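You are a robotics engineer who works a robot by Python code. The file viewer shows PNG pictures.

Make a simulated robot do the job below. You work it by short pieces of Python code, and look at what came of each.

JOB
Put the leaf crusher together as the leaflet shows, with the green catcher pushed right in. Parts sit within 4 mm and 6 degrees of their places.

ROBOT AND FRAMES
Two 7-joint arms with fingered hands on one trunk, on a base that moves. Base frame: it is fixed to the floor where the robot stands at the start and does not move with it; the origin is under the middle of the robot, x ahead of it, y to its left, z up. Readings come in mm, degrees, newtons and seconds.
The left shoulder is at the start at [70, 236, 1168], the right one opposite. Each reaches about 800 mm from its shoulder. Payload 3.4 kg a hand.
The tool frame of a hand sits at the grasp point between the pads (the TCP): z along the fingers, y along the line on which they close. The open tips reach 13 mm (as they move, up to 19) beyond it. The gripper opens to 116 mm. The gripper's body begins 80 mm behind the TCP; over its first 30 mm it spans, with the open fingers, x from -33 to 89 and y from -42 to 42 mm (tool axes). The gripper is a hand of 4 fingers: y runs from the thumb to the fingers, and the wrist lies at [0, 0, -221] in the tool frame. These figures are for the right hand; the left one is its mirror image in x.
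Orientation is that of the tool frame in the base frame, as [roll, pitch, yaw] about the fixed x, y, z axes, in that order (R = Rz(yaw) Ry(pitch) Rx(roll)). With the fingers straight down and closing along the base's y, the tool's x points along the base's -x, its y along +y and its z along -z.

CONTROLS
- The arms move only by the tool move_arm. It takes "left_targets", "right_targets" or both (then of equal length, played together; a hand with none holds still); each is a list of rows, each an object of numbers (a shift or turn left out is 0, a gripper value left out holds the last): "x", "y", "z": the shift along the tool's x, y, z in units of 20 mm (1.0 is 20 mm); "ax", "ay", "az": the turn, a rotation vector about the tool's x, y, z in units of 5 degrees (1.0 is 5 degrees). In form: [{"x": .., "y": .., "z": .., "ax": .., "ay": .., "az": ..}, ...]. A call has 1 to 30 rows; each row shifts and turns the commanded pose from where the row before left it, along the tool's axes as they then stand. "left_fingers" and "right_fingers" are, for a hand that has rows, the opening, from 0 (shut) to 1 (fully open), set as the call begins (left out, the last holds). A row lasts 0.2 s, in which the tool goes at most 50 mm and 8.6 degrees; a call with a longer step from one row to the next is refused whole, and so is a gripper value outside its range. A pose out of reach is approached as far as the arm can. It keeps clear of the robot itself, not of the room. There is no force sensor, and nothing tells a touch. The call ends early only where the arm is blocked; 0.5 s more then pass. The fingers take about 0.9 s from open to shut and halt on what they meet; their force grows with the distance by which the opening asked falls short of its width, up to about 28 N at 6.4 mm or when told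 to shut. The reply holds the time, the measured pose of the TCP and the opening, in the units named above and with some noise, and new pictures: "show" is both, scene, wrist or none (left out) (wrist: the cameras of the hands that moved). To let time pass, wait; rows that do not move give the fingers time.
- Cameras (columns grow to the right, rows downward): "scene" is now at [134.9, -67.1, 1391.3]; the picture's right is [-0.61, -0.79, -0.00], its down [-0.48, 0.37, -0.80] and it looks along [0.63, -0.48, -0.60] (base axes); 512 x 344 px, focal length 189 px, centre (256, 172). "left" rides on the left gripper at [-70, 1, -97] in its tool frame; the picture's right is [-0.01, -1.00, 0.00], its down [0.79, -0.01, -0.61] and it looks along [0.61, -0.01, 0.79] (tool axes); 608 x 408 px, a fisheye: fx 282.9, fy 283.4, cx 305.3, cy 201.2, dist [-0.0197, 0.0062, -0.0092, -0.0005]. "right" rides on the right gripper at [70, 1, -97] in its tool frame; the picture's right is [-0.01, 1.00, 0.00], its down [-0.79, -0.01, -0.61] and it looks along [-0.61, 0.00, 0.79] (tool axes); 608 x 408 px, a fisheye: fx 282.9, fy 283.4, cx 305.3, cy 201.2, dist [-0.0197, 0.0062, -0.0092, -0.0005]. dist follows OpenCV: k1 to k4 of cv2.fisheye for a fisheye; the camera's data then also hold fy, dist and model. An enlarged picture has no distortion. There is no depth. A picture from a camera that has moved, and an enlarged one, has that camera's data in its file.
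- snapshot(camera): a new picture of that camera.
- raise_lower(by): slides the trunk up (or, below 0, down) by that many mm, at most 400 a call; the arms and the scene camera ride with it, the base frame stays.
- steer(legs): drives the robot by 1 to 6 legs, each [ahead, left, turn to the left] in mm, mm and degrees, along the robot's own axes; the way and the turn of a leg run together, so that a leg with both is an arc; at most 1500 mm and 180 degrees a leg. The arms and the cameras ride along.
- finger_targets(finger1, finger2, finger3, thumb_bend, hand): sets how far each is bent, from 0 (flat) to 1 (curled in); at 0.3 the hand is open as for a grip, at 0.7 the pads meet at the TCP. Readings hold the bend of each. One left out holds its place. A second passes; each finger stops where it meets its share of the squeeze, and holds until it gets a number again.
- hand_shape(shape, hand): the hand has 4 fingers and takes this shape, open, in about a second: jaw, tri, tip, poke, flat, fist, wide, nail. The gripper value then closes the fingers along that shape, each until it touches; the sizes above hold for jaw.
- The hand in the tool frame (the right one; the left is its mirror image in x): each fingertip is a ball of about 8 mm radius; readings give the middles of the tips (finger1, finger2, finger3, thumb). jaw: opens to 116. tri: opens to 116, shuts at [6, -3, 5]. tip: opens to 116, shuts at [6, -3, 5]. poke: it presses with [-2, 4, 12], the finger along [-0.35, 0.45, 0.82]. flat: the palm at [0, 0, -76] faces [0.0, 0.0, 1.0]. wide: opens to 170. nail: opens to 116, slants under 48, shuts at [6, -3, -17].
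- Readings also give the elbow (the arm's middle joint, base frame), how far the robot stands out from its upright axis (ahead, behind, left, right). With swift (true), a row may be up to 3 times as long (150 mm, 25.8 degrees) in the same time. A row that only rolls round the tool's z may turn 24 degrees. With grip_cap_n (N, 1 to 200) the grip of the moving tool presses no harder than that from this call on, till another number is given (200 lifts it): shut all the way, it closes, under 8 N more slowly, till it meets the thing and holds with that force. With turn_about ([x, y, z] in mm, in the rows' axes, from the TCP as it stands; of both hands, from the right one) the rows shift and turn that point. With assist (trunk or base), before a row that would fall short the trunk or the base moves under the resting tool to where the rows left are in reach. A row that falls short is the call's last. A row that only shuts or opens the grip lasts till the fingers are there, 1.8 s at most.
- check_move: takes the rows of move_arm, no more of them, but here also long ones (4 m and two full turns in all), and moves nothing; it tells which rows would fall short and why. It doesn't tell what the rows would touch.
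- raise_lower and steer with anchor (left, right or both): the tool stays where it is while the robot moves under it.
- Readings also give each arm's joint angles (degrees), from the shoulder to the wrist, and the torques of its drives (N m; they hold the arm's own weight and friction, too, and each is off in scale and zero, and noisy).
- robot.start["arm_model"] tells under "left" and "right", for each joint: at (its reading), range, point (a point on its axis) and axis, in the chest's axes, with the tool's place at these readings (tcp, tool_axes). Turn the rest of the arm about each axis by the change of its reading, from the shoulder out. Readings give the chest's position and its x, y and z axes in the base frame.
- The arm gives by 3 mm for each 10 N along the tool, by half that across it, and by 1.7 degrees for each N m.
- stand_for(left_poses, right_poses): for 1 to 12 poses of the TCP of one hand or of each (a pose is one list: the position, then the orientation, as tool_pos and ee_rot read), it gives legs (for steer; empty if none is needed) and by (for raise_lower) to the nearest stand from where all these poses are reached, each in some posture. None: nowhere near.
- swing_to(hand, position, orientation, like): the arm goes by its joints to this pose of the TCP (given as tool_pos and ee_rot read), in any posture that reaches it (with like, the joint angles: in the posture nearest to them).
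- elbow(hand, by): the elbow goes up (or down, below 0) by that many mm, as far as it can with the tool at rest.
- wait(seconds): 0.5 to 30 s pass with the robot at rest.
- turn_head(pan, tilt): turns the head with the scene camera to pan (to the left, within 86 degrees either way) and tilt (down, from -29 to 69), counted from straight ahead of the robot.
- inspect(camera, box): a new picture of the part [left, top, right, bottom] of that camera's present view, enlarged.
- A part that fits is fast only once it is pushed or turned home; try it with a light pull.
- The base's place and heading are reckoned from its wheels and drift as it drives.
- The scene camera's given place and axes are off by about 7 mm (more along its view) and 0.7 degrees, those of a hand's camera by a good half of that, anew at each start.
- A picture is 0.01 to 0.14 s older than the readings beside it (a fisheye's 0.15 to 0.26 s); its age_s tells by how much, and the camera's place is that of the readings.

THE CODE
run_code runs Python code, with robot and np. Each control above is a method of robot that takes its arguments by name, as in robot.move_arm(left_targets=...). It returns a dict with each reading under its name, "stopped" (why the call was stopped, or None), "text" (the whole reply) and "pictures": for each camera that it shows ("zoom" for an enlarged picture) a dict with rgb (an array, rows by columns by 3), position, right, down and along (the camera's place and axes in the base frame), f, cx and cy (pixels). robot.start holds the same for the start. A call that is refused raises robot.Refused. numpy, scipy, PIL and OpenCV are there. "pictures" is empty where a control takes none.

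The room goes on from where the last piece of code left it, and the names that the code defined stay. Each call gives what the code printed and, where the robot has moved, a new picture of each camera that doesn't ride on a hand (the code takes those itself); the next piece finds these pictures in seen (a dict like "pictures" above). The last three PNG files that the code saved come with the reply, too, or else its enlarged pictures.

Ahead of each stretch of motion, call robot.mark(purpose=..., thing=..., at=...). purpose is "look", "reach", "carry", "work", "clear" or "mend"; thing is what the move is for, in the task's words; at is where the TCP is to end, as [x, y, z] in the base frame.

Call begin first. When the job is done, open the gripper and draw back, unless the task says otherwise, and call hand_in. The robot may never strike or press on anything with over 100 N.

Request:
begin()

```text
The code runs in /workdir/runs/start0.
time_s: 0.0
left_tool_pos: [409.6, -41.5, 1063.7]
left_ee_rot: [179.9, 0.0, 180.0]
left_opening: 115.9
left_shape: jaw
left_bend: [0.3, 0.3, 0.3, 0.3]
left_fingertips: [[-18.5, 66.0, 5.1], [19.0, 65.3, 5.1], [18.8, -66.2, 5.7], [-19.1, -65.9, 4.3]]
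left_joint angles: [99.7, 10.7, -79.6, 92.4, -80.2, 101.3, -6.4]
left_joint torques: [11.93, 1.39, 6.17, -1.24, -0.05, 0.05, -0.01]
left_elbow: [340.9, 258.7, 1217.9]
right_tool_pos: [330.5, -387.5, 1156.0]
right_ee_rot: [-179.9, 0.0, -180.0]
right_opening: 116.1
right_shape: jaw
right_bend: [0.3, 0.3, 0.3, 0.3]
right_fingertips: [[19.3, 66.4, 4.7], [-19.0, 65.9, 5.3], [-18.7, -65.9, 5.1], [19.6, -65.9, 5.3]]
right_joint angles: [22.4, 110.5, 8.2, 115.9, -58.2, 107.8, 118.3]
right_joint torques: [3.21, 8.33, 4.26, -2.09, 0.06, 0.0, -0.03]
right_elbow: [56.8, -494.1, 1271.7]
trunk travel left (down, up): [-675.0, 265.0]
robot x, y, heading: [3.8, -0.1, 0.1]
stands out: [505.0, 263.0, 309.0, 573.0]
chest position: [10.3, -8.0, 1170.2]
chest axes: [[1.0, 0.0001, -0.0076], [0.0, 1.0, 0.0072], [0.0076, -0.0072, 0.9999]]
head pan, tilt: [-37.5, 36.6]
at 0 s; pictures: scene
```

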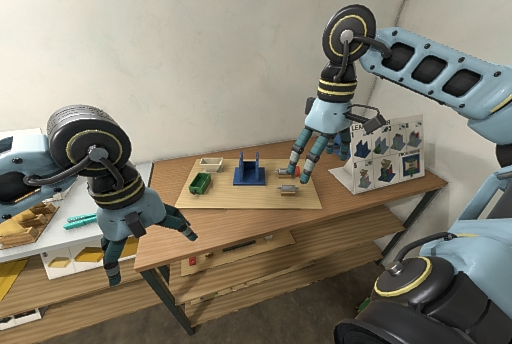

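```python
import numpy as np, cv2
from PIL import Image
print(robot.start.keys())
r=robot.inspect(camera="scene", box=[335,110,435,200])
Image.fromarray(r['pictures']['zoom']['rgb']).save('leaflet.png')
print(r['text'])
r=robot.inspect(camera="scene", box=[175,135,325,225])
Image.fromarray(r['pictures']['zoom']['rgb']).save('parts.png')
print({k:v for k,v in r['pictures']['zoom'].items() if k!='rgb'}, r['pictures']['zoom']['rgb'].shape)
r=robot.snapshot(camera="right")
Image.fromarray(r['pictures']['right']['rgb']).save('right.png')
print({k:v for k,v in r['pictures']['right'].items() if k!='rgb'})
```

```text
dict_keys(['stopped', 'text', 'time_s', 'left_tool_pos', 'left_ee_rot', 'left_opening', 'left_shape', 'left_bend', 'left_fingertips', 'left_joint angles', 'left_joint torques', 'left_elbow', 'right_tool_pos', 'right_ee_rot', 'right_opening', 'right_shape', 'right_bend', 'right_fingertips', 'right_joint angles', 'right_joint torques', 'right_elbow', 'trunk travel left (down, up)', 'robot x, y, heading', 'stands out', 'chest position', 'chest axes', 'head pan, tilt', 'pictures', 'arm_model'])
3.82 times; it has an f, cx and cy of its own
{'position': array([ 134.9,  -67.1, 1391.3]), 'right': array([-0.6084, -0.7936, -0.0011]), 'down': array([-0.479 ,  0.3683, -0.7968]), 'along': array([ 0.6328, -0.4843, -0.6042]), 'f': 643.7, 'cx': 276.5, 'cy': 144.7, 'age_s': 0.043} (344, 512, 3)
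{'position': array([ 261. , -385.7, 1252.2]), 'right': array([ 1.04e-02,  1.00e+00, -8.00e-04]), 'down': array([ 0.796 , -0.0079,  0.6052]), 'along': array([ 0.6052, -0.0069, -0.7961]), 'f': 282.9, 'cx': 305.3, 'cy': 201.2, 'fy': 283.4, 'dist': array([-0.0197,  0.0062, -0.0092, -0.0005]), 'model': 'fisheye', 'age_s': 0.224}
at 0 s; pictures: leaflet.png, parts.png, right.png
```

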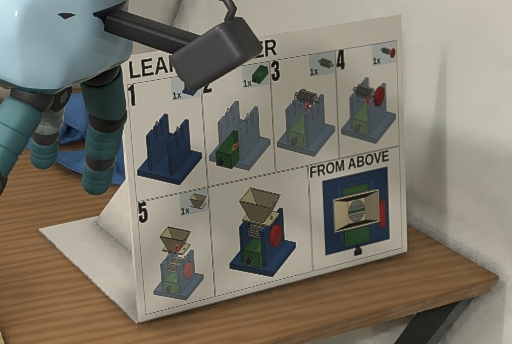

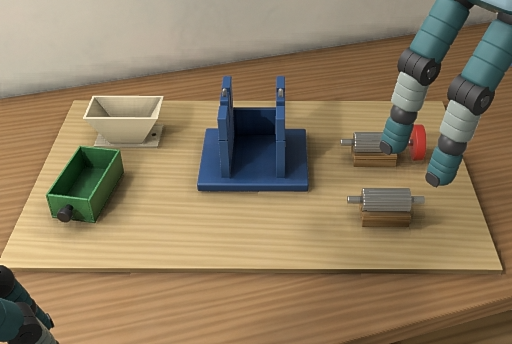

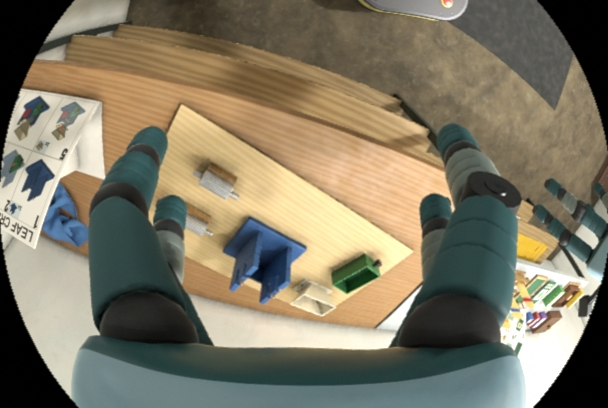

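```python
def zoom(cam,box,name,scale=2):
    r=robot.inspect(camera=cam, box=box)
    p=r['pictures']['zoom']
    im=Image.fromarray(p['rgb'])
    im=im.resize((im.width*scale,im.height*scale),Image.LANCZOS)
    im.save(name)
    return p
z1=zoom('scene',[348,122,392,162],'l1.png')
z2=zoom('scene',[384,115,428,155],'l2.png')
z3=zoom('scene',[352,152,428,198],'l3.png')
print(z1['f'],z2['f'],z3['f'])
```

```text
1621.7 1621.7 1270.4
at 0 s; pictures: l1.png, l2.png, l3.png
```

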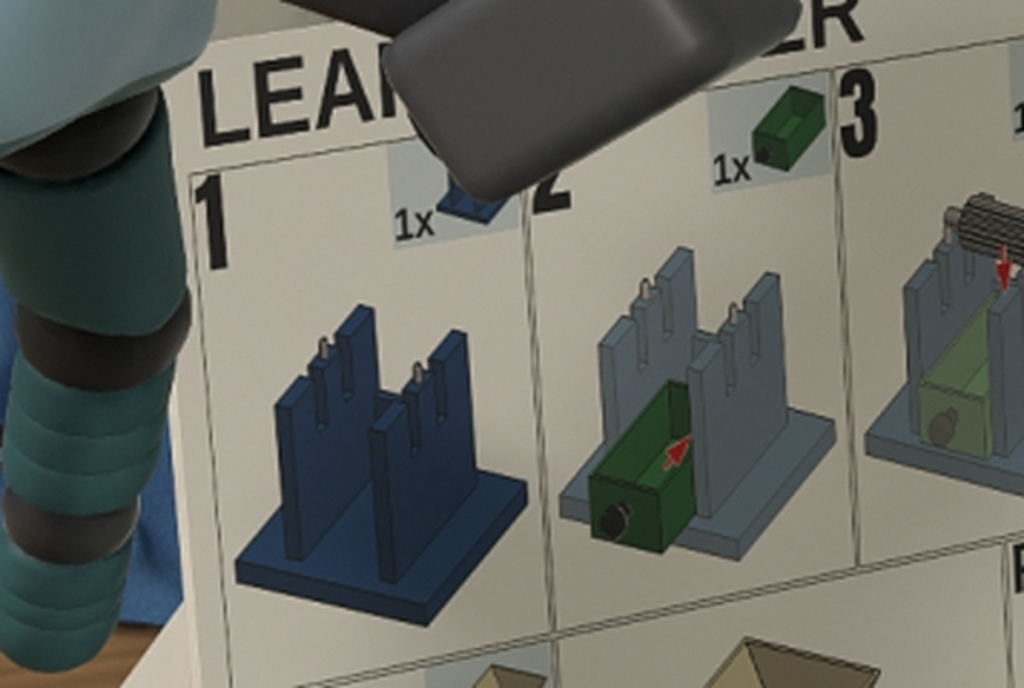

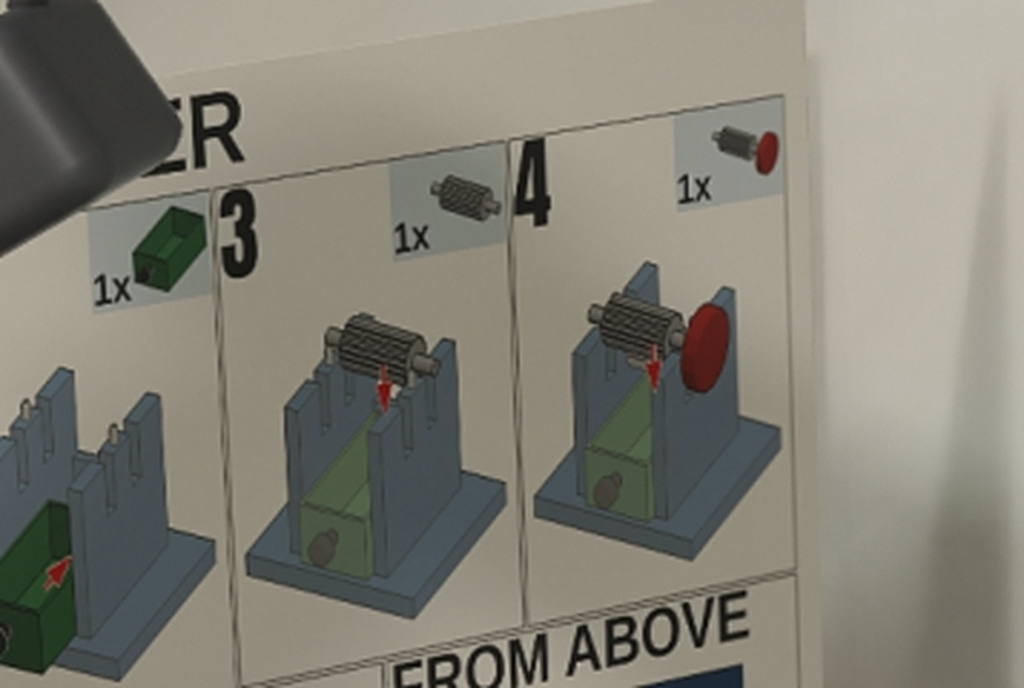

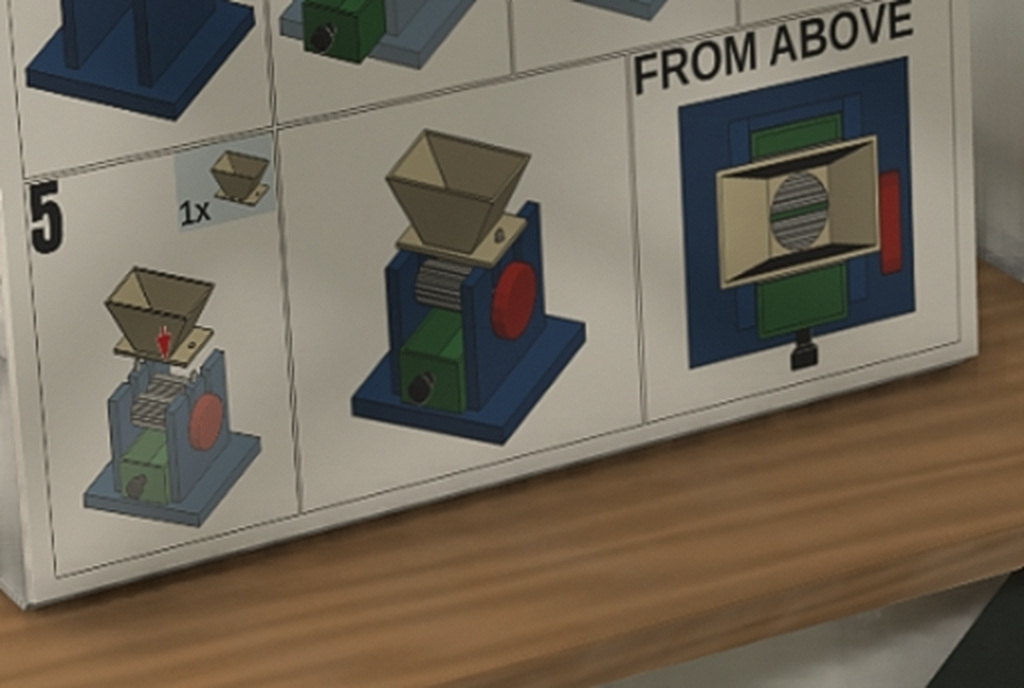

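```python
zb=zoom('scene',[226,146,272,190],'b.png')
zl=zoom('scene',[183,152,233,200],'hl.png')
zr=zoom('scene',[268,160,314,200],'rr.png')
for z in (zb,zl,zr): print({k:v for k,v in z.items() if k!='rgb'})
```

```text
{'position': array([ 134.9,  -67.1, 1391.3]), 'right': array([-0.6084, -0.7936, -0.0011]), 'down': array([-0.479 ,  0.3683, -0.7968]), 'along': array([ 0.6328, -0.4843, -0.6042]), 'f': 1474.3, 'cx': 310.7, 'cy': 203.3, 'age_s': 0.043}
{'position': array([ 134.9,  -67.1, 1391.3]), 'right': array([-0.6084, -0.7936, -0.0011]), 'down': array([-0.479 ,  0.3683, -0.7968]), 'along': array([ 0.6328, -0.4843, -0.6042]), 'f': 1351.4, 'cx': 600.0, 'cy': 143.3, 'age_s': 0.043}
{'position': array([ 134.9,  -67.1, 1391.3]), 'right': array([-0.6084, -0.7936, -0.0011]), 'down': array([-0.479 ,  0.3683, -0.7968]), 'along': array([ 0.6328, -0.4843, -0.6042]), 'f': 1621.7, 'cx': -45.0, 'cy': 103.2, 'age_s': 0.043}
at 0 s; pictures: b.png, hl.png, rr.png
```

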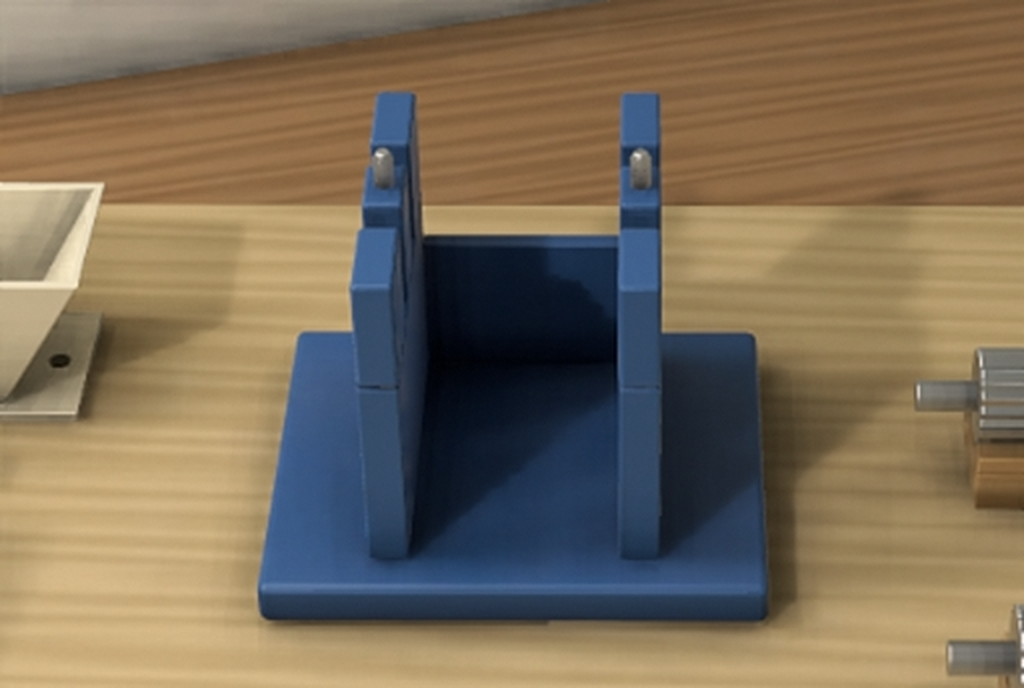

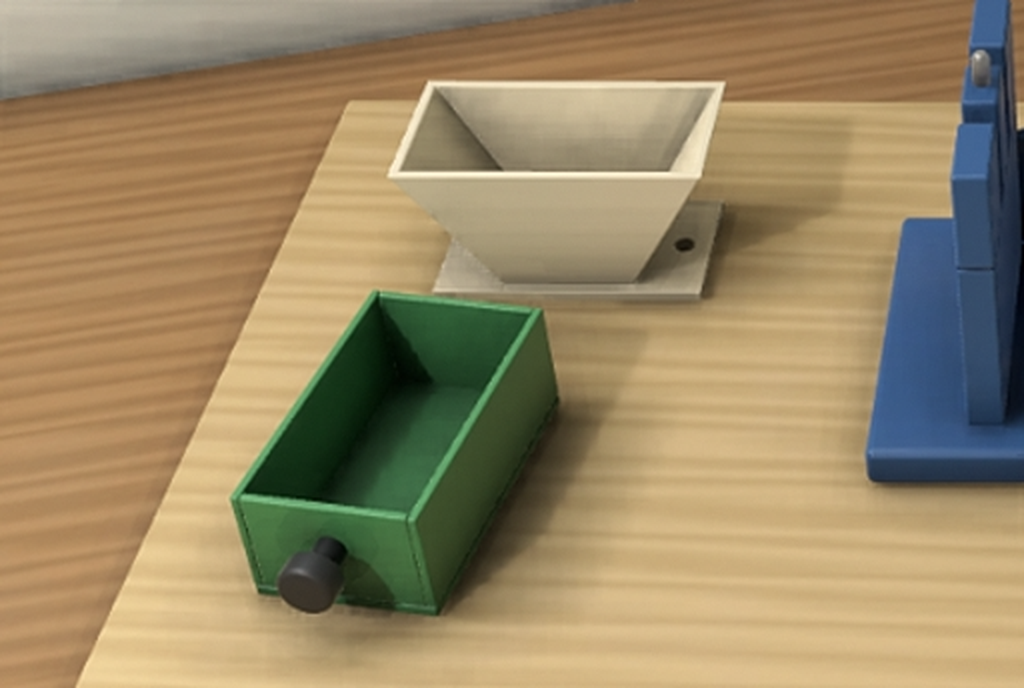

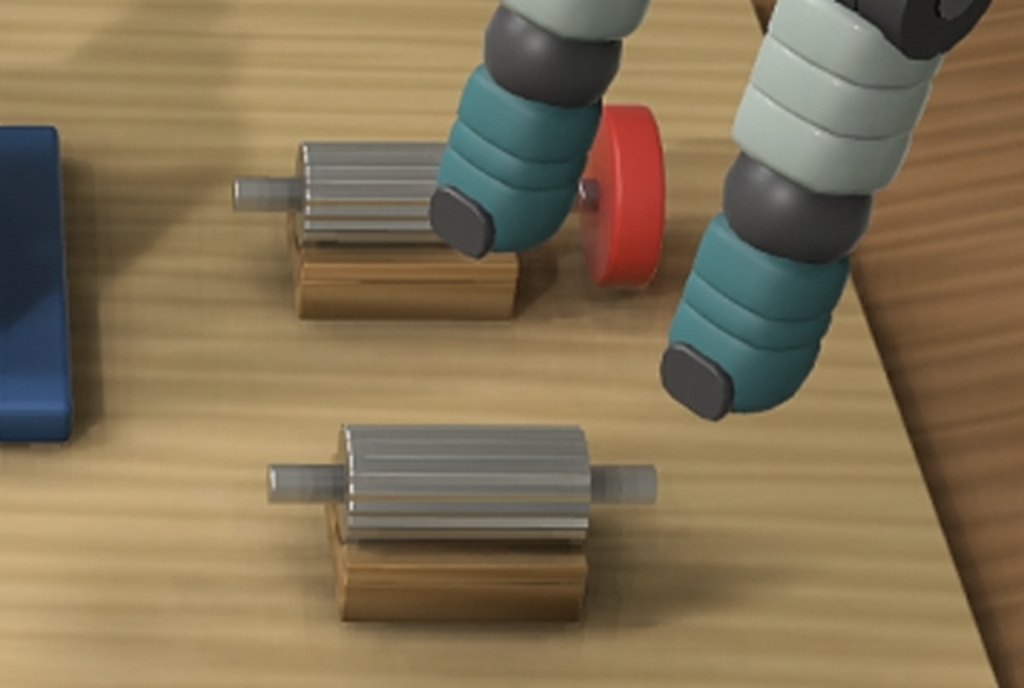

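```python
z4=zoom('scene',[352,160,378,192],'l4.png')
z5=zoom('scene',[374,154,400,186],'l5.png')
z6=zoom('scene',[396,150,424,182],'l6.png')
```

```text
at 0 s; pictures: l4.png, l5.png, l6.png
```

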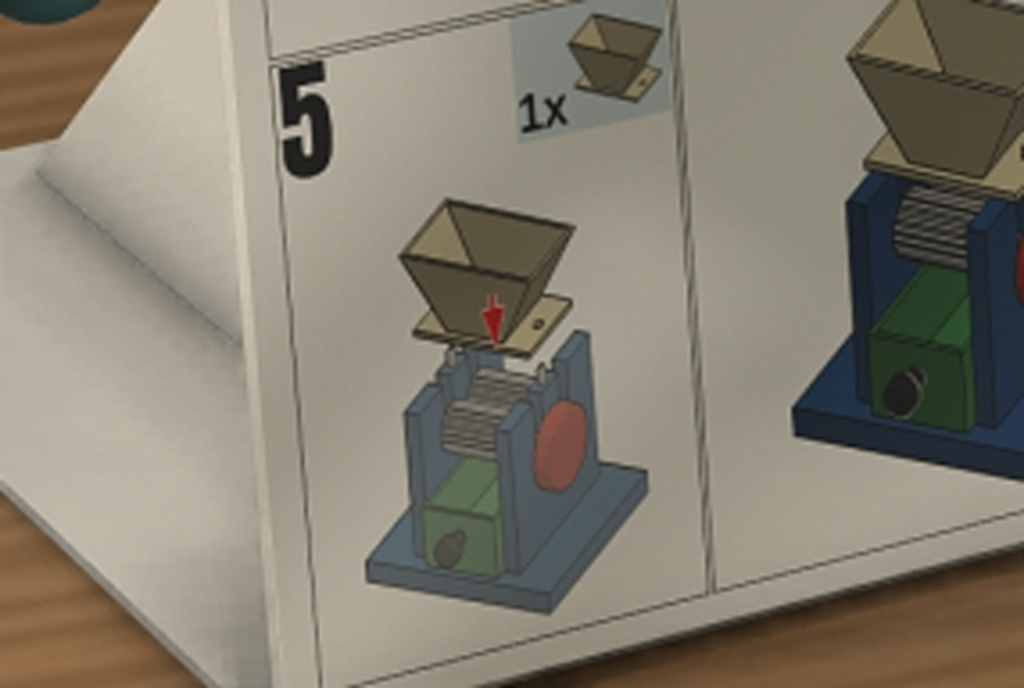

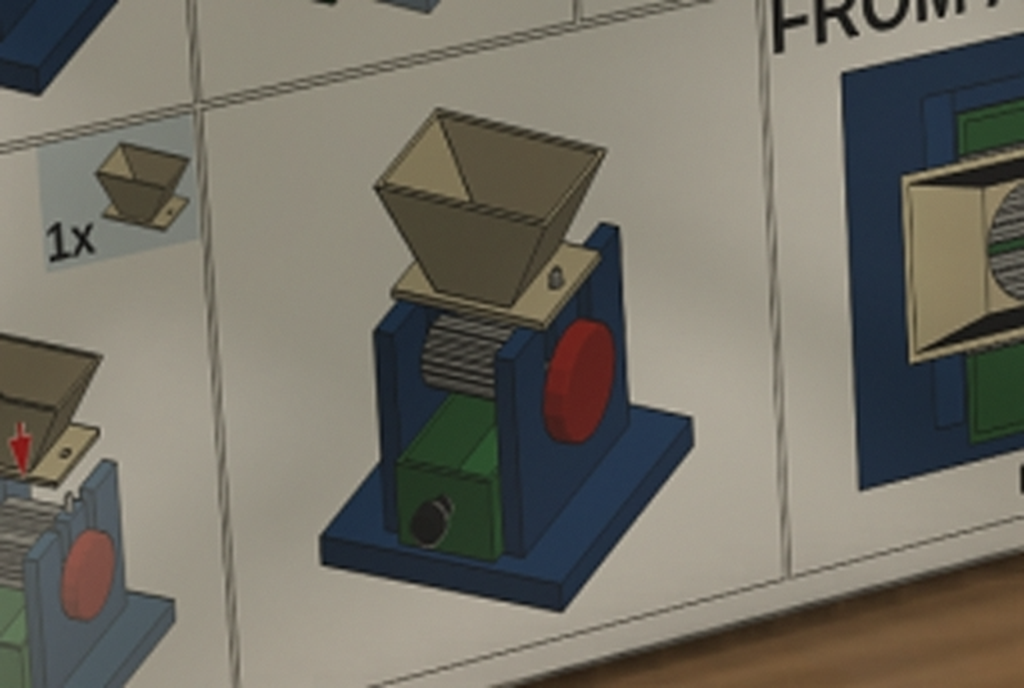

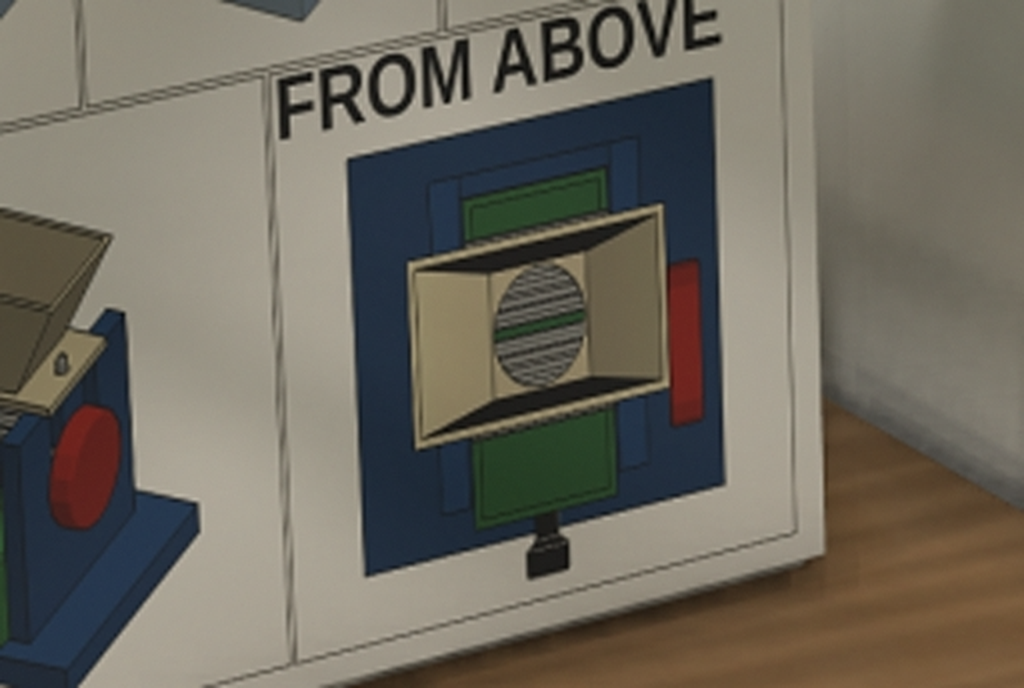

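```python
r=robot.snapshot(camera="left")
pl0=r['pictures']['left']
Image.fromarray(pl0['rgb']).save('left.png')
print({k:v for k,v in pl0.items() if k!='rgb'})
rb=zoom('right',[215,205,315,310],'rb.png')
print({k:v for k,v in rb.items() if k!='rgb'}, rb['rgb'].shape)
rc=zoom('right',[285,240,395,325],'rc.png')
print({k:v for k,v in rc.items() if k!='rgb'}, rc['rgb'].shape)
```

```text
{'position': array([ 480.1,  -38.9, 1159.8]), 'right': array([ 0.0084, -1.    , -0.0021]), 'down': array([-0.7945, -0.008 ,  0.6071]), 'along': array([-0.6071, -0.0035, -0.7946]), 'f': 282.9, 'cx': 305.3, 'cy': 201.2, 'fy': 283.4, 'dist': array([-0.0197,  0.0062, -0.0092, -0.0005]), 'model': 'fisheye', 'age_s': 0.183}
{'position': array([ 261. , -385.7, 1252.2]), 'right': array([ 1.04e-02,  1.00e+00, -8.00e-04]), 'down': array([ 0.796 , -0.0079,  0.6052]), 'along': array([ 0.6052, -0.0069, -0.7961]), 'f': 1488.4, 'cx': 538.0, 'cy': -19.9, 'age_s': 0.224} (608, 608, 3)
{'position': array([ 261. , -385.7, 1252.2]), 'right': array([ 1.04e-02,  1.00e+00, -8.00e-04]), 'down': array([ 0.796 , -0.0079,  0.6052]), 'along': array([ 0.6052, -0.0069, -0.7961]), 'f': 1408.2, 'cx': 108.7, 'cy': -137.1, 'age_s': 0.224} (608, 608, 3)
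at 0 s; pictures: left.png, rb.png, rc.png
```

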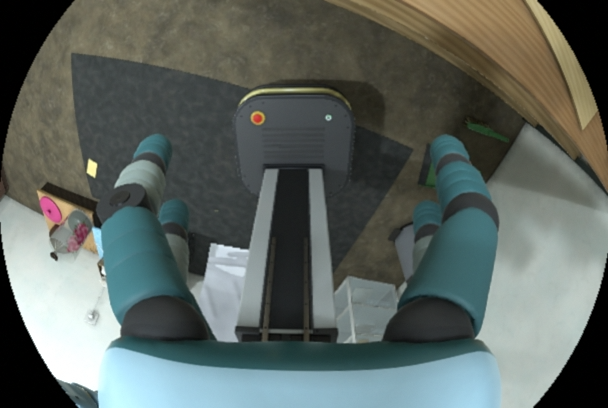

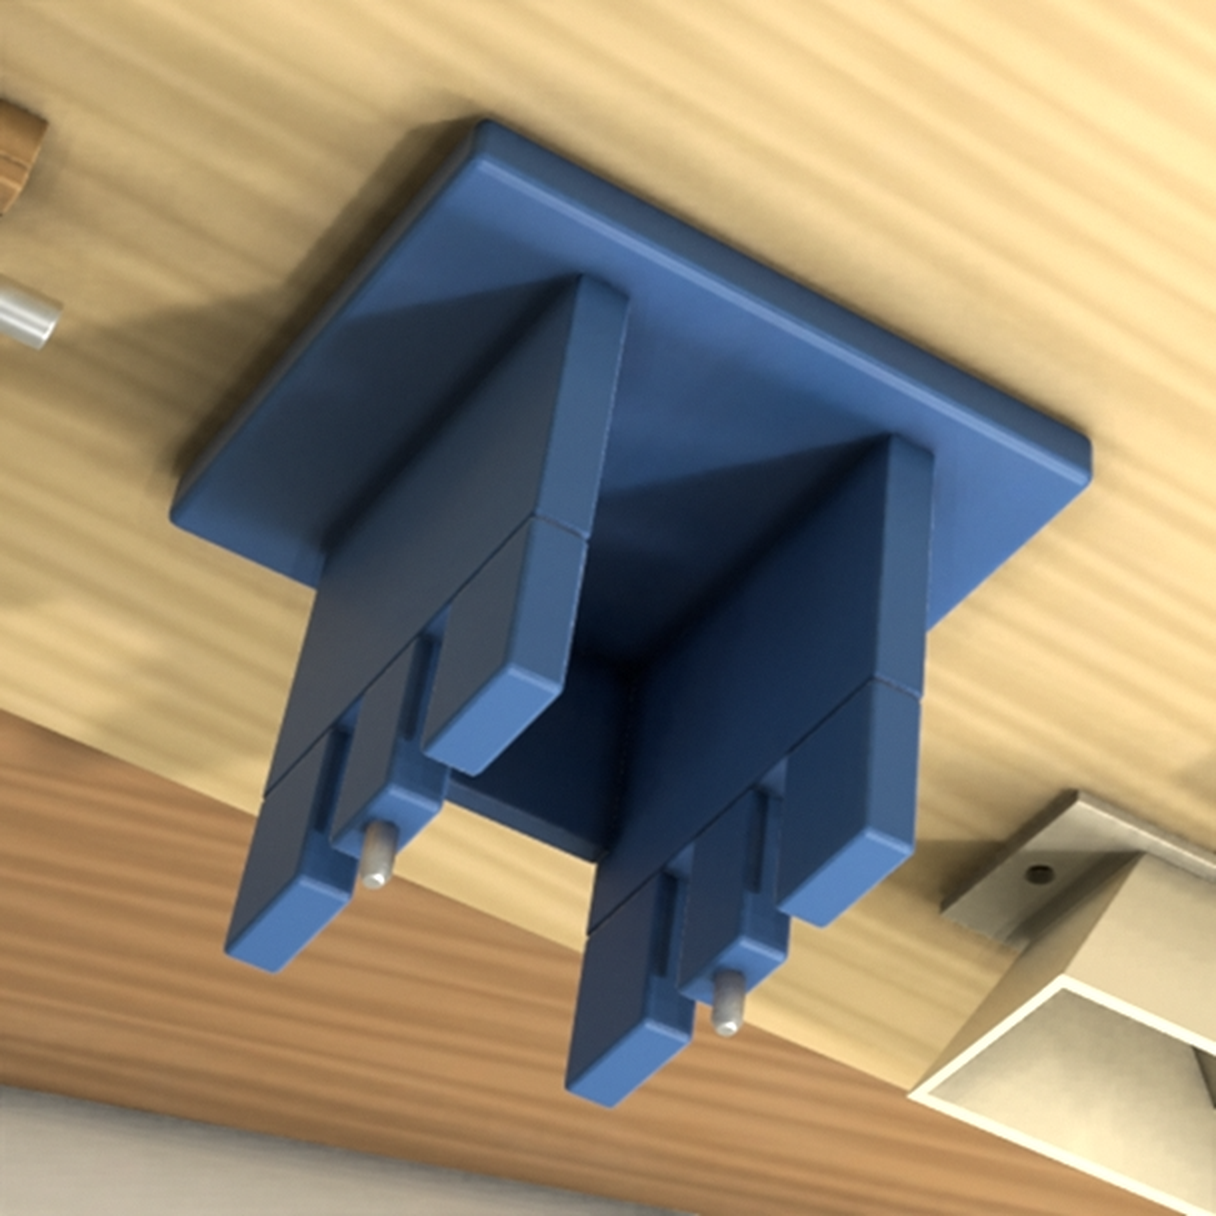

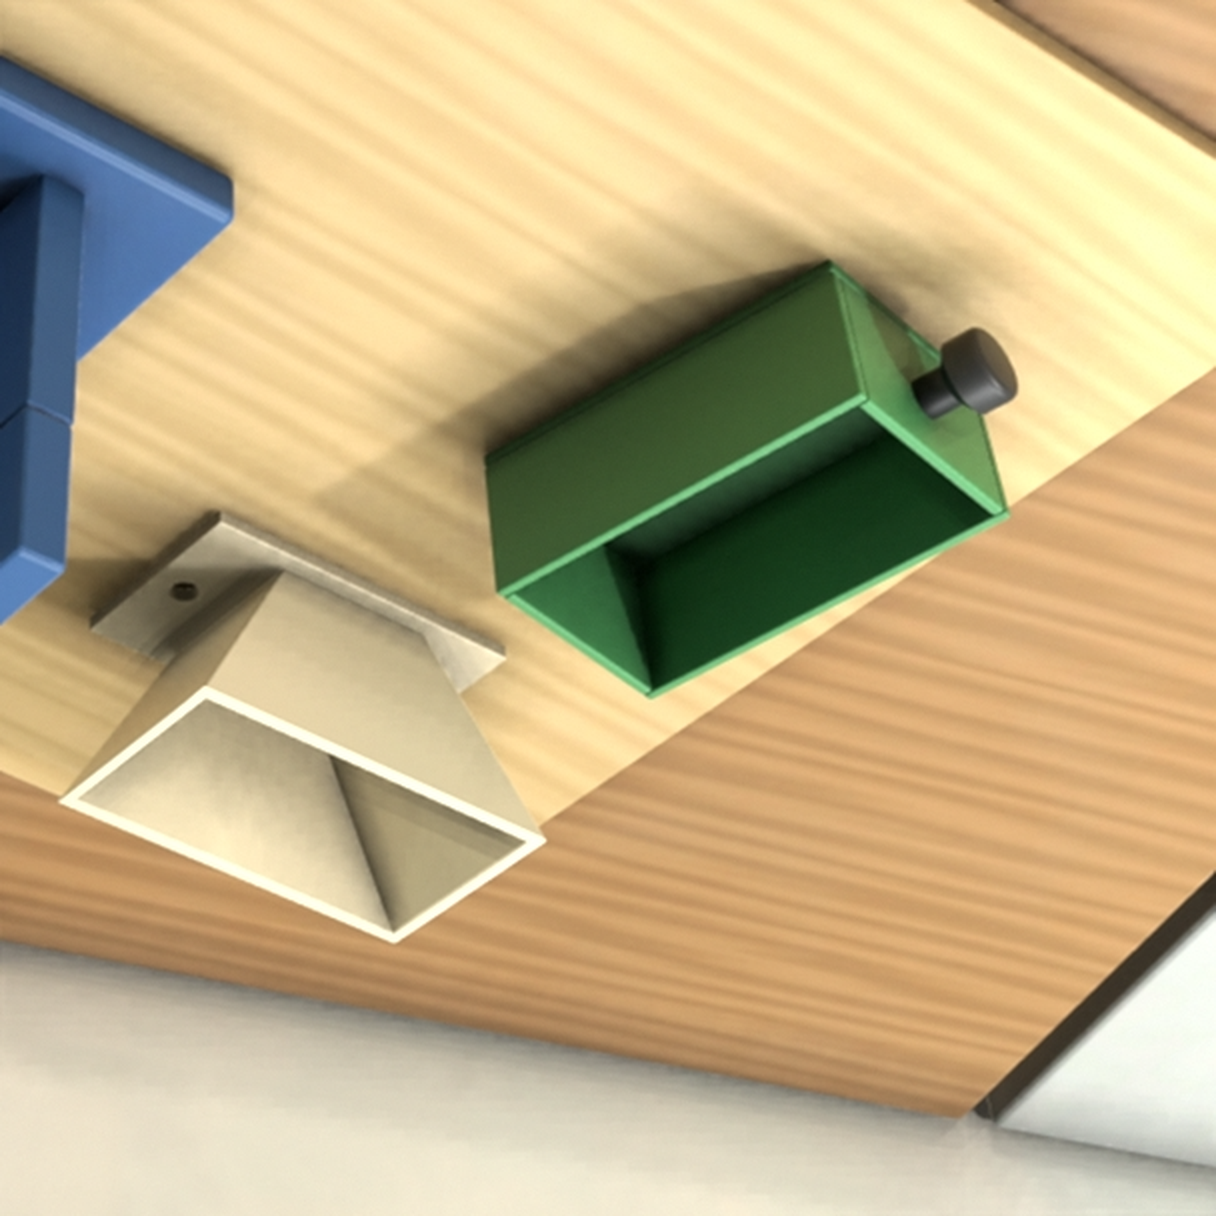

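```python
rr=zoom('right',[165,150,255,245],'rr2.png')
print({k:v for k,v in rr.items() if k!='rgb'}, rr['rgb'].shape)
def ray(p,u,v,s=2):
    # u,v in the saved (scaled) picture
    u=(u+0.5)/s-0.5; v=(v+0.5)/s-0.5
    d=np.array(p['along'])+np.array(p['right'])*(u-p['cx'])/p['f']+np.array(p['down'])*(v-p['cy'])/p.get('fy',p['f'])
    return np.array(p['position'],float), d/np.linalg.norm(d)
def tri(*rays):
    A=np.zeros((3,3));b=np.zeros(3)
    for o,d in rays:
        M=np.eye(3)-np.outer(d,d);A+=M;b+=M@o
    X=np.linalg.solve(A,b)
    e=[np.linalg.norm(np.cross(X-o,d)) for o,d in rays]
    return X,e
def onz(p,u,v,z,s=2):
    o,d=ray(p,u,v,s); return o+d*(z-o[2])/d[2]
def proj(p,X,s=2):
    d=np.array(X,float)-np.array(p['position']); z=d@p['along']
    u=p['cx']+p['f']*(d@p['right'])/z; v=p['cy']+p.get('fy',p['f'])*(d@p['down'])/z
    return np.array([(u+0.5)*s-0.5,(v+0.5)*s-0.5])
np.set_printoptions(precision=1,suppress=True)
pairs={
 'pinL':((zb,383,151),(rb,727,1027)),
 'pinR':((zb,640,151),(rb,374,880)),
 'plate FL top':((zb,259,587),(rb,1090,483)),
 'plate FR top':((zb,767,589),(rb,480,160)),
 'plate BR top':((zb,756,334),(rb,170,518)),
 'wallR front top outer':((zb,660,289),(rb,508,668)),
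 'wallL front top outer':((zb,351,288),(rb,913,852)),
 'wallR back top outer':((zb,659,93),(rb,225,951)),
 'wallL back top outer':((zb,378,93),(rb,612,1107)),
 'cat FL top':((zl,233,498),(rc,1008,514)),
 'cat FR top':((zl,413,519),(rc,866,400)),
 'cat BR top':((zl,542,310),(rc,498,596)),
 'cat BL top':((zl,376,291),(rc,651,697)),
 'cat FR bot':((zl,438,614),(rc,830,261)),
 'hop FL':((zl,389,177),(rc,546,840)),
 'hop FR':((zl,701,178),(rc,206,687)),
 'hop BR':((zl,725,82),(rc,60,801)),
 'hop BL':((zl,428,81),(rc,395,942)),
 'hop hole R':((zl,684,244),(rc,184,591)),
 'hop plate FR':((zl,701,294),(rc,221,517)),
 'hop plate FL':((zl,434,292),(rc,506,657)),
}
P={}
for k,(a,b) in pairs.items():
    X,e=tri(ray(*a),ray(*b)); P[k]=X; print(k,X,np.array(e))
```

```text
{'position': array([ 261. , -385.7, 1252.2]), 'right': array([ 1.04e-02,  1.00e+00, -8.00e-04]), 'down': array([ 0.796 , -0.0079,  0.6052]), 'along': array([ 0.6052, -0.0069, -0.7961]), 'f': 1634.5, 'cx': 901.3, 'cy': 327.8, 'age_s': 0.224} (608, 608, 3)
pinL [ 758.9 -457.   929. ] [0.9 0.9]
pinR [ 712.5 -516.2  929.3] [1. 1.]
plate FL top [ 732.7 -388.1  815.7] [0.3 0.3]
plate FR top [ 635.8 -504.4  820.7] [0.1 0.1]
plate BR top [ 736.6 -583.8  820.6] [0.5 0.5]
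wallR front top outer [ 667.3 -488.1  918.1] [0.2 0.2]
wallL front top outer [ 722.4 -420.9  916.2] [0.4 0.4]
wallR back top outer [ 749.4 -552.2  918.3] [0.8 0.8]
wallL back top outer [ 804.6 -484.9  916.8] [0.7 0.7]
cat FL top [ 804.4 -208.3  842.5] [0.4 0.4]
cat FR top [ 760.3 -247.2  844.6] [0. 0.]
cat BR top [ 831.9 -325.3  843.7] [0.2 0.2]
cat BL top [ 873.9 -285.5  844. ] [0.4 0.4]
cat FR bot [ 760.8 -248.1  803.7] [0.3 0.3]
hop FL [ 913.1 -310.4  858.3] [0.3 0.3]
hop FR [ 845.9 -395.   859.1] [0.3 0.3]
hop BR [ 894.4 -431.8  858.8] [0.5 0.5]
hop BL [ 961.5 -347.   858.2] [0.6 0.6]
hop hole R [ 881.9 -401.4  806.8] [0.6 0.6]
hop plate FR [ 851.5 -391.5  806.8] [0.6 0.6]
hop plate FL [ 910.6 -316.4  807.2] [0.4 0.4]
at 0 s; pictures: rr2.png
```

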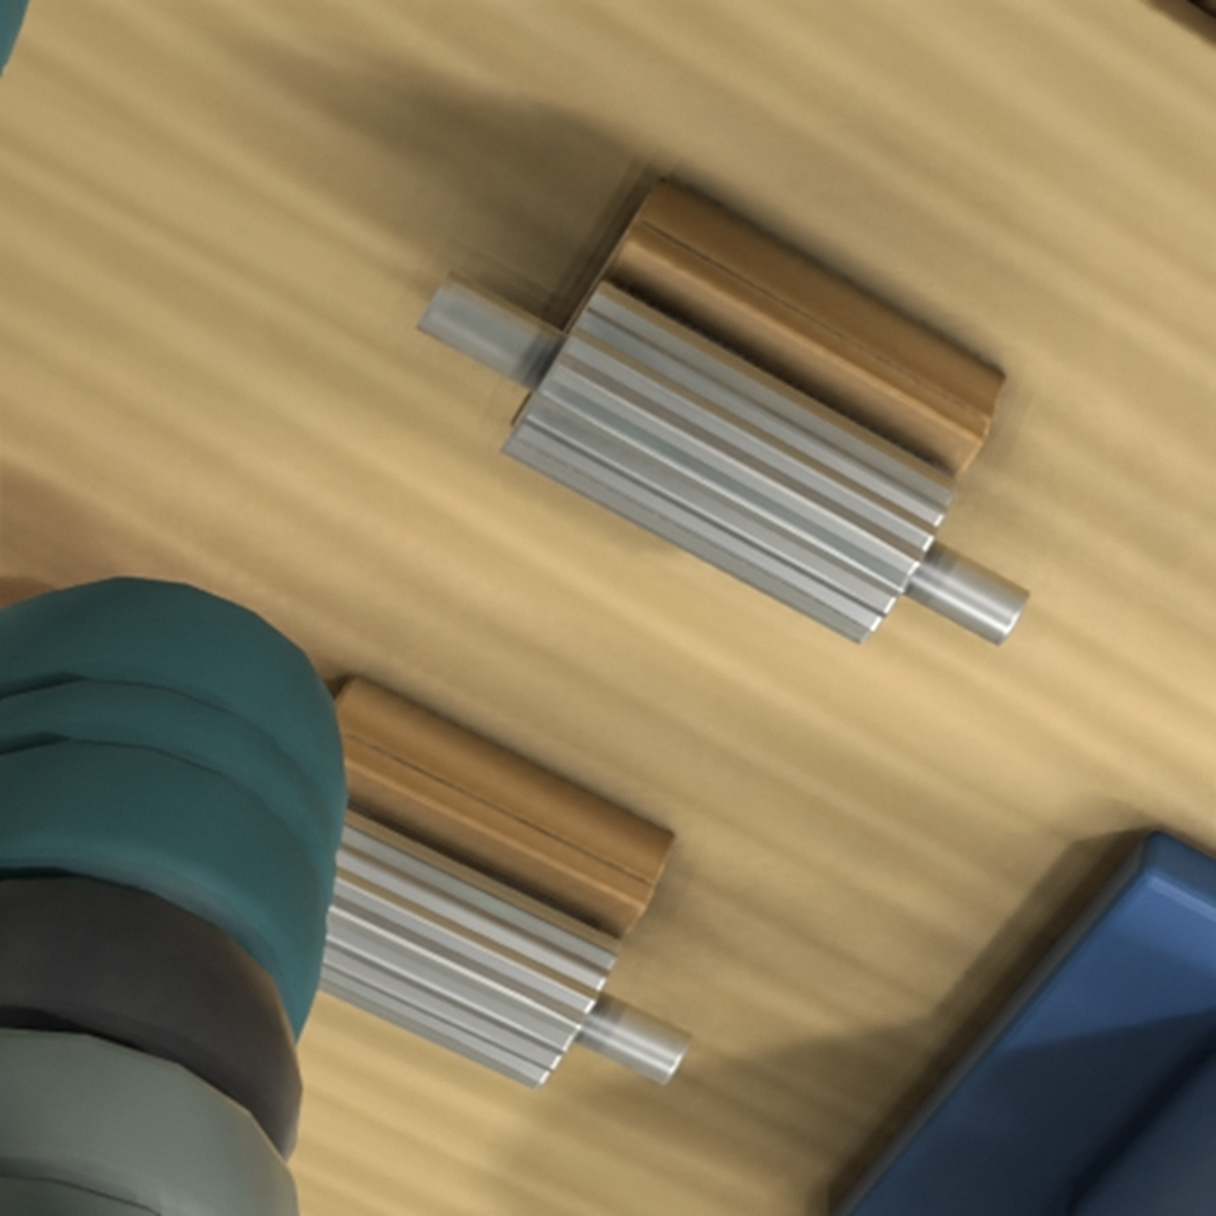

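```python
s0=robot.start['pictures']['scene']
pairs2={
 'r1 Lend':((zr,270,483),(rr,1014,618)),
 'r1 Rend':((zr,656,484),(rr,430,304)),
 'r1 bodyL':((zr,345,483),(rr,915,570)),
 'r1 bodyR':((zr,589,484),(rr,550,364)),
 'r2 Lend':((zr,235,194),(rr,678,1058)),
 'r2 bodyL':((zr,302,194),(rr,585,1015)),
 'cr1 FL bot':((zr,343,620),(rr,1005,374)),
 'cr1 FR bot':((zr,581,620),(rr,664,180)),
 'cr2 FL bot':((zr,299,318),(rr,674,834)),
 'cr2 FR bot':((zr,514,318),(rr,353,677)),
 'knob end':((zl,306,585),(rc,994,363)),
}
for k,(a,b) in pairs2.items():
    X,e=tri(ray(*a),ray(*b)); P[k]=X; print(k,X,np.array(e))
th=np.radians(-38.5)
V=np.array([np.cos(th),np.sin(th),0]);U=np.array([np.sin(th),-np.cos(th),0])
O=(P['pinL']+P['pinR'])/2; O[2]=0
for k,X in P.items(): print(k, np.array([(X-O)@U,(X-O)@V,X[2]]))
print(O)
for nm,(u,v) in dict(tFL=(135,268),tFR=(447,183),tBL=(153,163),matFL=(174,207),matFR=(322,208),matBL=(196,159)).items():
    X=onz(s0,u,v,798,1);print(nm,X,np.array([(X-O)@U,(X-O)@V]))
print(robot.start['arm_model'])
```

```text
r1 Lend [ 568.9 -514.5  835.4] [0.1 0.1]
r1 Rend [ 508.8 -591.4  836.5] [0.8 0.8]
r1 bodyL [ 556.  -527.4  838.5] [1. 1.]
r1 bodyR [ 516.7 -574.3  840.4] [1. 1.]
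r2 Lend [ 664.3 -588.6  836.4] [0.2 0.2]
r2 bodyL [ 650.  -600.6  840. ] [0.2 0.2]
cr1 FL bot [ 541.6 -517.3  806.3] [0.1 0.1]
cr1 FR bot [ 503.5 -563.2  809.2] [0.7 0.7]
cr2 FL bot [ 638.1 -591.9  806.4] [0.1 0.1]
cr2 FR bot [ 598.3 -637.   810.3] [0.5 0.5]
knob end [ 768.7 -214.1  828.7] [1.1 1.1]
pinL [-37.6  -0.3 929. ]
pinR [ 37.6   0.3 929.3]
plate FL top [-75.3 -63.6 815.7]
plate FR top [ 76.1 -67.1 820.7]
plate BR top [ 75.4  61.2 820.6]
wallR front top outer [ 43.8 -52.6 918.1]
wallL front top outer [-43.1 -51.3 916.2]
wallR back top outer [ 42.8  51.6 918.3]
wallL back top outer [-44.2  52.9 916.8]
cat FL top [-260.6 -119.5  842.5]
cat FR top [-202.7 -129.7  844.6]
cat BR top [-186.1  -25.1  843.7]
cat BL top [-243.4  -17.   844. ]
cat FR bot [-202.2 -128.8  803.7]
hop FL [-248.4   29.2  858.3]
hop FR [-140.4   29.3  859.1]
hop BR [-141.7   90.1  858.8]
hop BL [-249.8   89.9  858.2]
hop hole R [-157.7   61.4  806.8]
hop plate FR [-146.5   31.4  806.8]
hop plate FL [-242.    31.   807.2]
r1 Lend [ 125.7 -113.1  835.4]
r1 Rend [ 223.3 -112.4  836.5]
r1 bodyL [ 143.8 -115.2  838.5]
r1 bodyR [ 205.  -116.8  840.4]
r2 Lend [124.3   7.7 836.4]
r2 bodyL [142.6   3.9 840. ]
cr1 FL bot [ 144.8 -132.7  806.3]
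cr1 FR bot [ 204.5 -134.   809.2]
cr2 FL bot [143.2 -10.9 806.4]
cr2 FR bot [203.2 -13.9 810.3]
knob end [-233.8 -143.8  828.7]
[ 735.7 -486.6    0. ]
tFL [593.1  57.7 798. ] [-337.2 -450.4]
tFR [  124.6 -1220.    798. ] [954.3 -21.7]
tBL [1171.3 -138.9  798. ] [-543.2  124.5]
matFL [ 773.1 -123.1  798. ] [-307.8 -197. ]
matFR [ 392.4 -609.5  798. ] [ 309.8 -192.1]
matBL [1063.7 -345.1  798. ] [-314.9  168.7]
{'left': {'at': [99.66, 10.71, -79.58, 92.44, -80.18, 101.28, -6.43], 'range': [[-66.0, 170.0], [-23.0, 147.0], [-147.0, 147.0], [2.0, 144.0], [-164.0, 164.0], [-115.0, 115.0], [-172.0, 172.0]], 'point': [[61.2, 177.6, -2.9], [61.2, 244.5, -3.4], [140.5, 259.8, 10.6], [330.0, 268.0, 49.5], [368.3, 177.8, 75.0], [390.3, -22.8, 118.3], [391.2, -23.5, 63.3]], 'axis': [[-0.0001, -1.0, 0.0072], [-0.1752, 0.0071, 0.9845], [-0.9674, -0.187, -0.1708], [0.2054, -0.1846, -0.9611], [-0.1069, 0.9719, -0.2095], [0.9936, 0.1122, 0.0133], [-0.0148, 0.0127, 0.9998]], 'slides': [False, False, False, False, False, False, False], 'tcp': [393.6, -25.6, -103.1], 'tool_axes': [[-0.9999, -0.0001, -0.0148], [0.0, 0.9999, -0.0127], [0.0148, -0.0127, -0.9998]]}, 'right': {'at': [22.36, 110.54, 8.16, 115.94, -58.2, 107.8, 118.33], 'range': [[-66.0, 170.0], [-23.0, 147.0], [-147.0, 147.0], [2.0, 144.0], [-164.0, 164.0], [-115.0, 115.0], [-172.0, 172.0]], 'point': [[61.1, -160.8, -0.5], [61.1, -227.7, 0.0], [50.0, -304.3, 27.1], [48.6, -481.6, 104.8], [136.9, -460.7, 149.8], [309.0, -366.5, 213.8], [309.8, -367.3, 158.8]], 'axis': [[-0.0001, -1.0, 0.0072], [-0.9219, -0.0027, -0.3875], [-0.136, -0.9341, 0.3302], [-0.49, 0.353, 0.797], [0.8338, 0.4565, 0.3104], [-0.4743, 0.8801, -0.0203], [0.014, -0.0155, -0.9998]], 'slides': [False, False, False, False, False, False, False], 'tcp': [312.1, -369.9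, -7.5], 'tool_axes': [[-0.9999, 0.0, -0.014], [0.0002, 0.9999, -0.0155], [0.014, -0.0155, -0.9998]]}}
at 0 s; pictures: none, as the robot has not moved
```

```python
pr0=robot.snapshot(camera="right")['pictures']['right']
def fray(p,u,v):
    K=np.array([[p['f'],0,p['cx']],[0,p['fy'],p['cy']],[0,0,1]])
    x=(u-p['cx'])/p['f'];y=(v-p['cy'])/p['fy'];td=np.hypot(x,y);t=td;k=p['dist']
    for i in range(20):
        t=td/(1+k[0]*t**2+k[1]*t**4+k[2]*t**6+k[3]*t**8)
    d=np.cos(t)*p['along']+np.sin(t)*(x*p['right']+y*p['down'])/max(td,1e-9)
    return np.array(p['position'],float),d
def fonz(p,u,v,z):
    o,d=fray(p,u,v);return o+d*(z-o[2])/d[2]
Image.fromarray(pl0['rgb']).resize((1216,816),Image.LANCZOS).save('left.png')
Image.fromarray(pr0['rgb']).resize((1216,816),Image.LANCZOS).save('right.png')
sl=zoom('right',[228,255,268,295],'slot.png')
print({k:v for k,v in sl.items() if k!='rgb'})
```

```text
{'position': array([ 261. , -385.7, 1252.2]), 'right': array([ 0.,  1., -0.]), 'down': array([ 0.8, -0. ,  0.6]), 'along': array([ 0.6, -0. , -0.8]), 'f': 2268.1, 'cx': 788.1, 'cy': -317.6, 'age_s': 0.224}
at 0 s; pictures: left.png, right.png, slot.png
```

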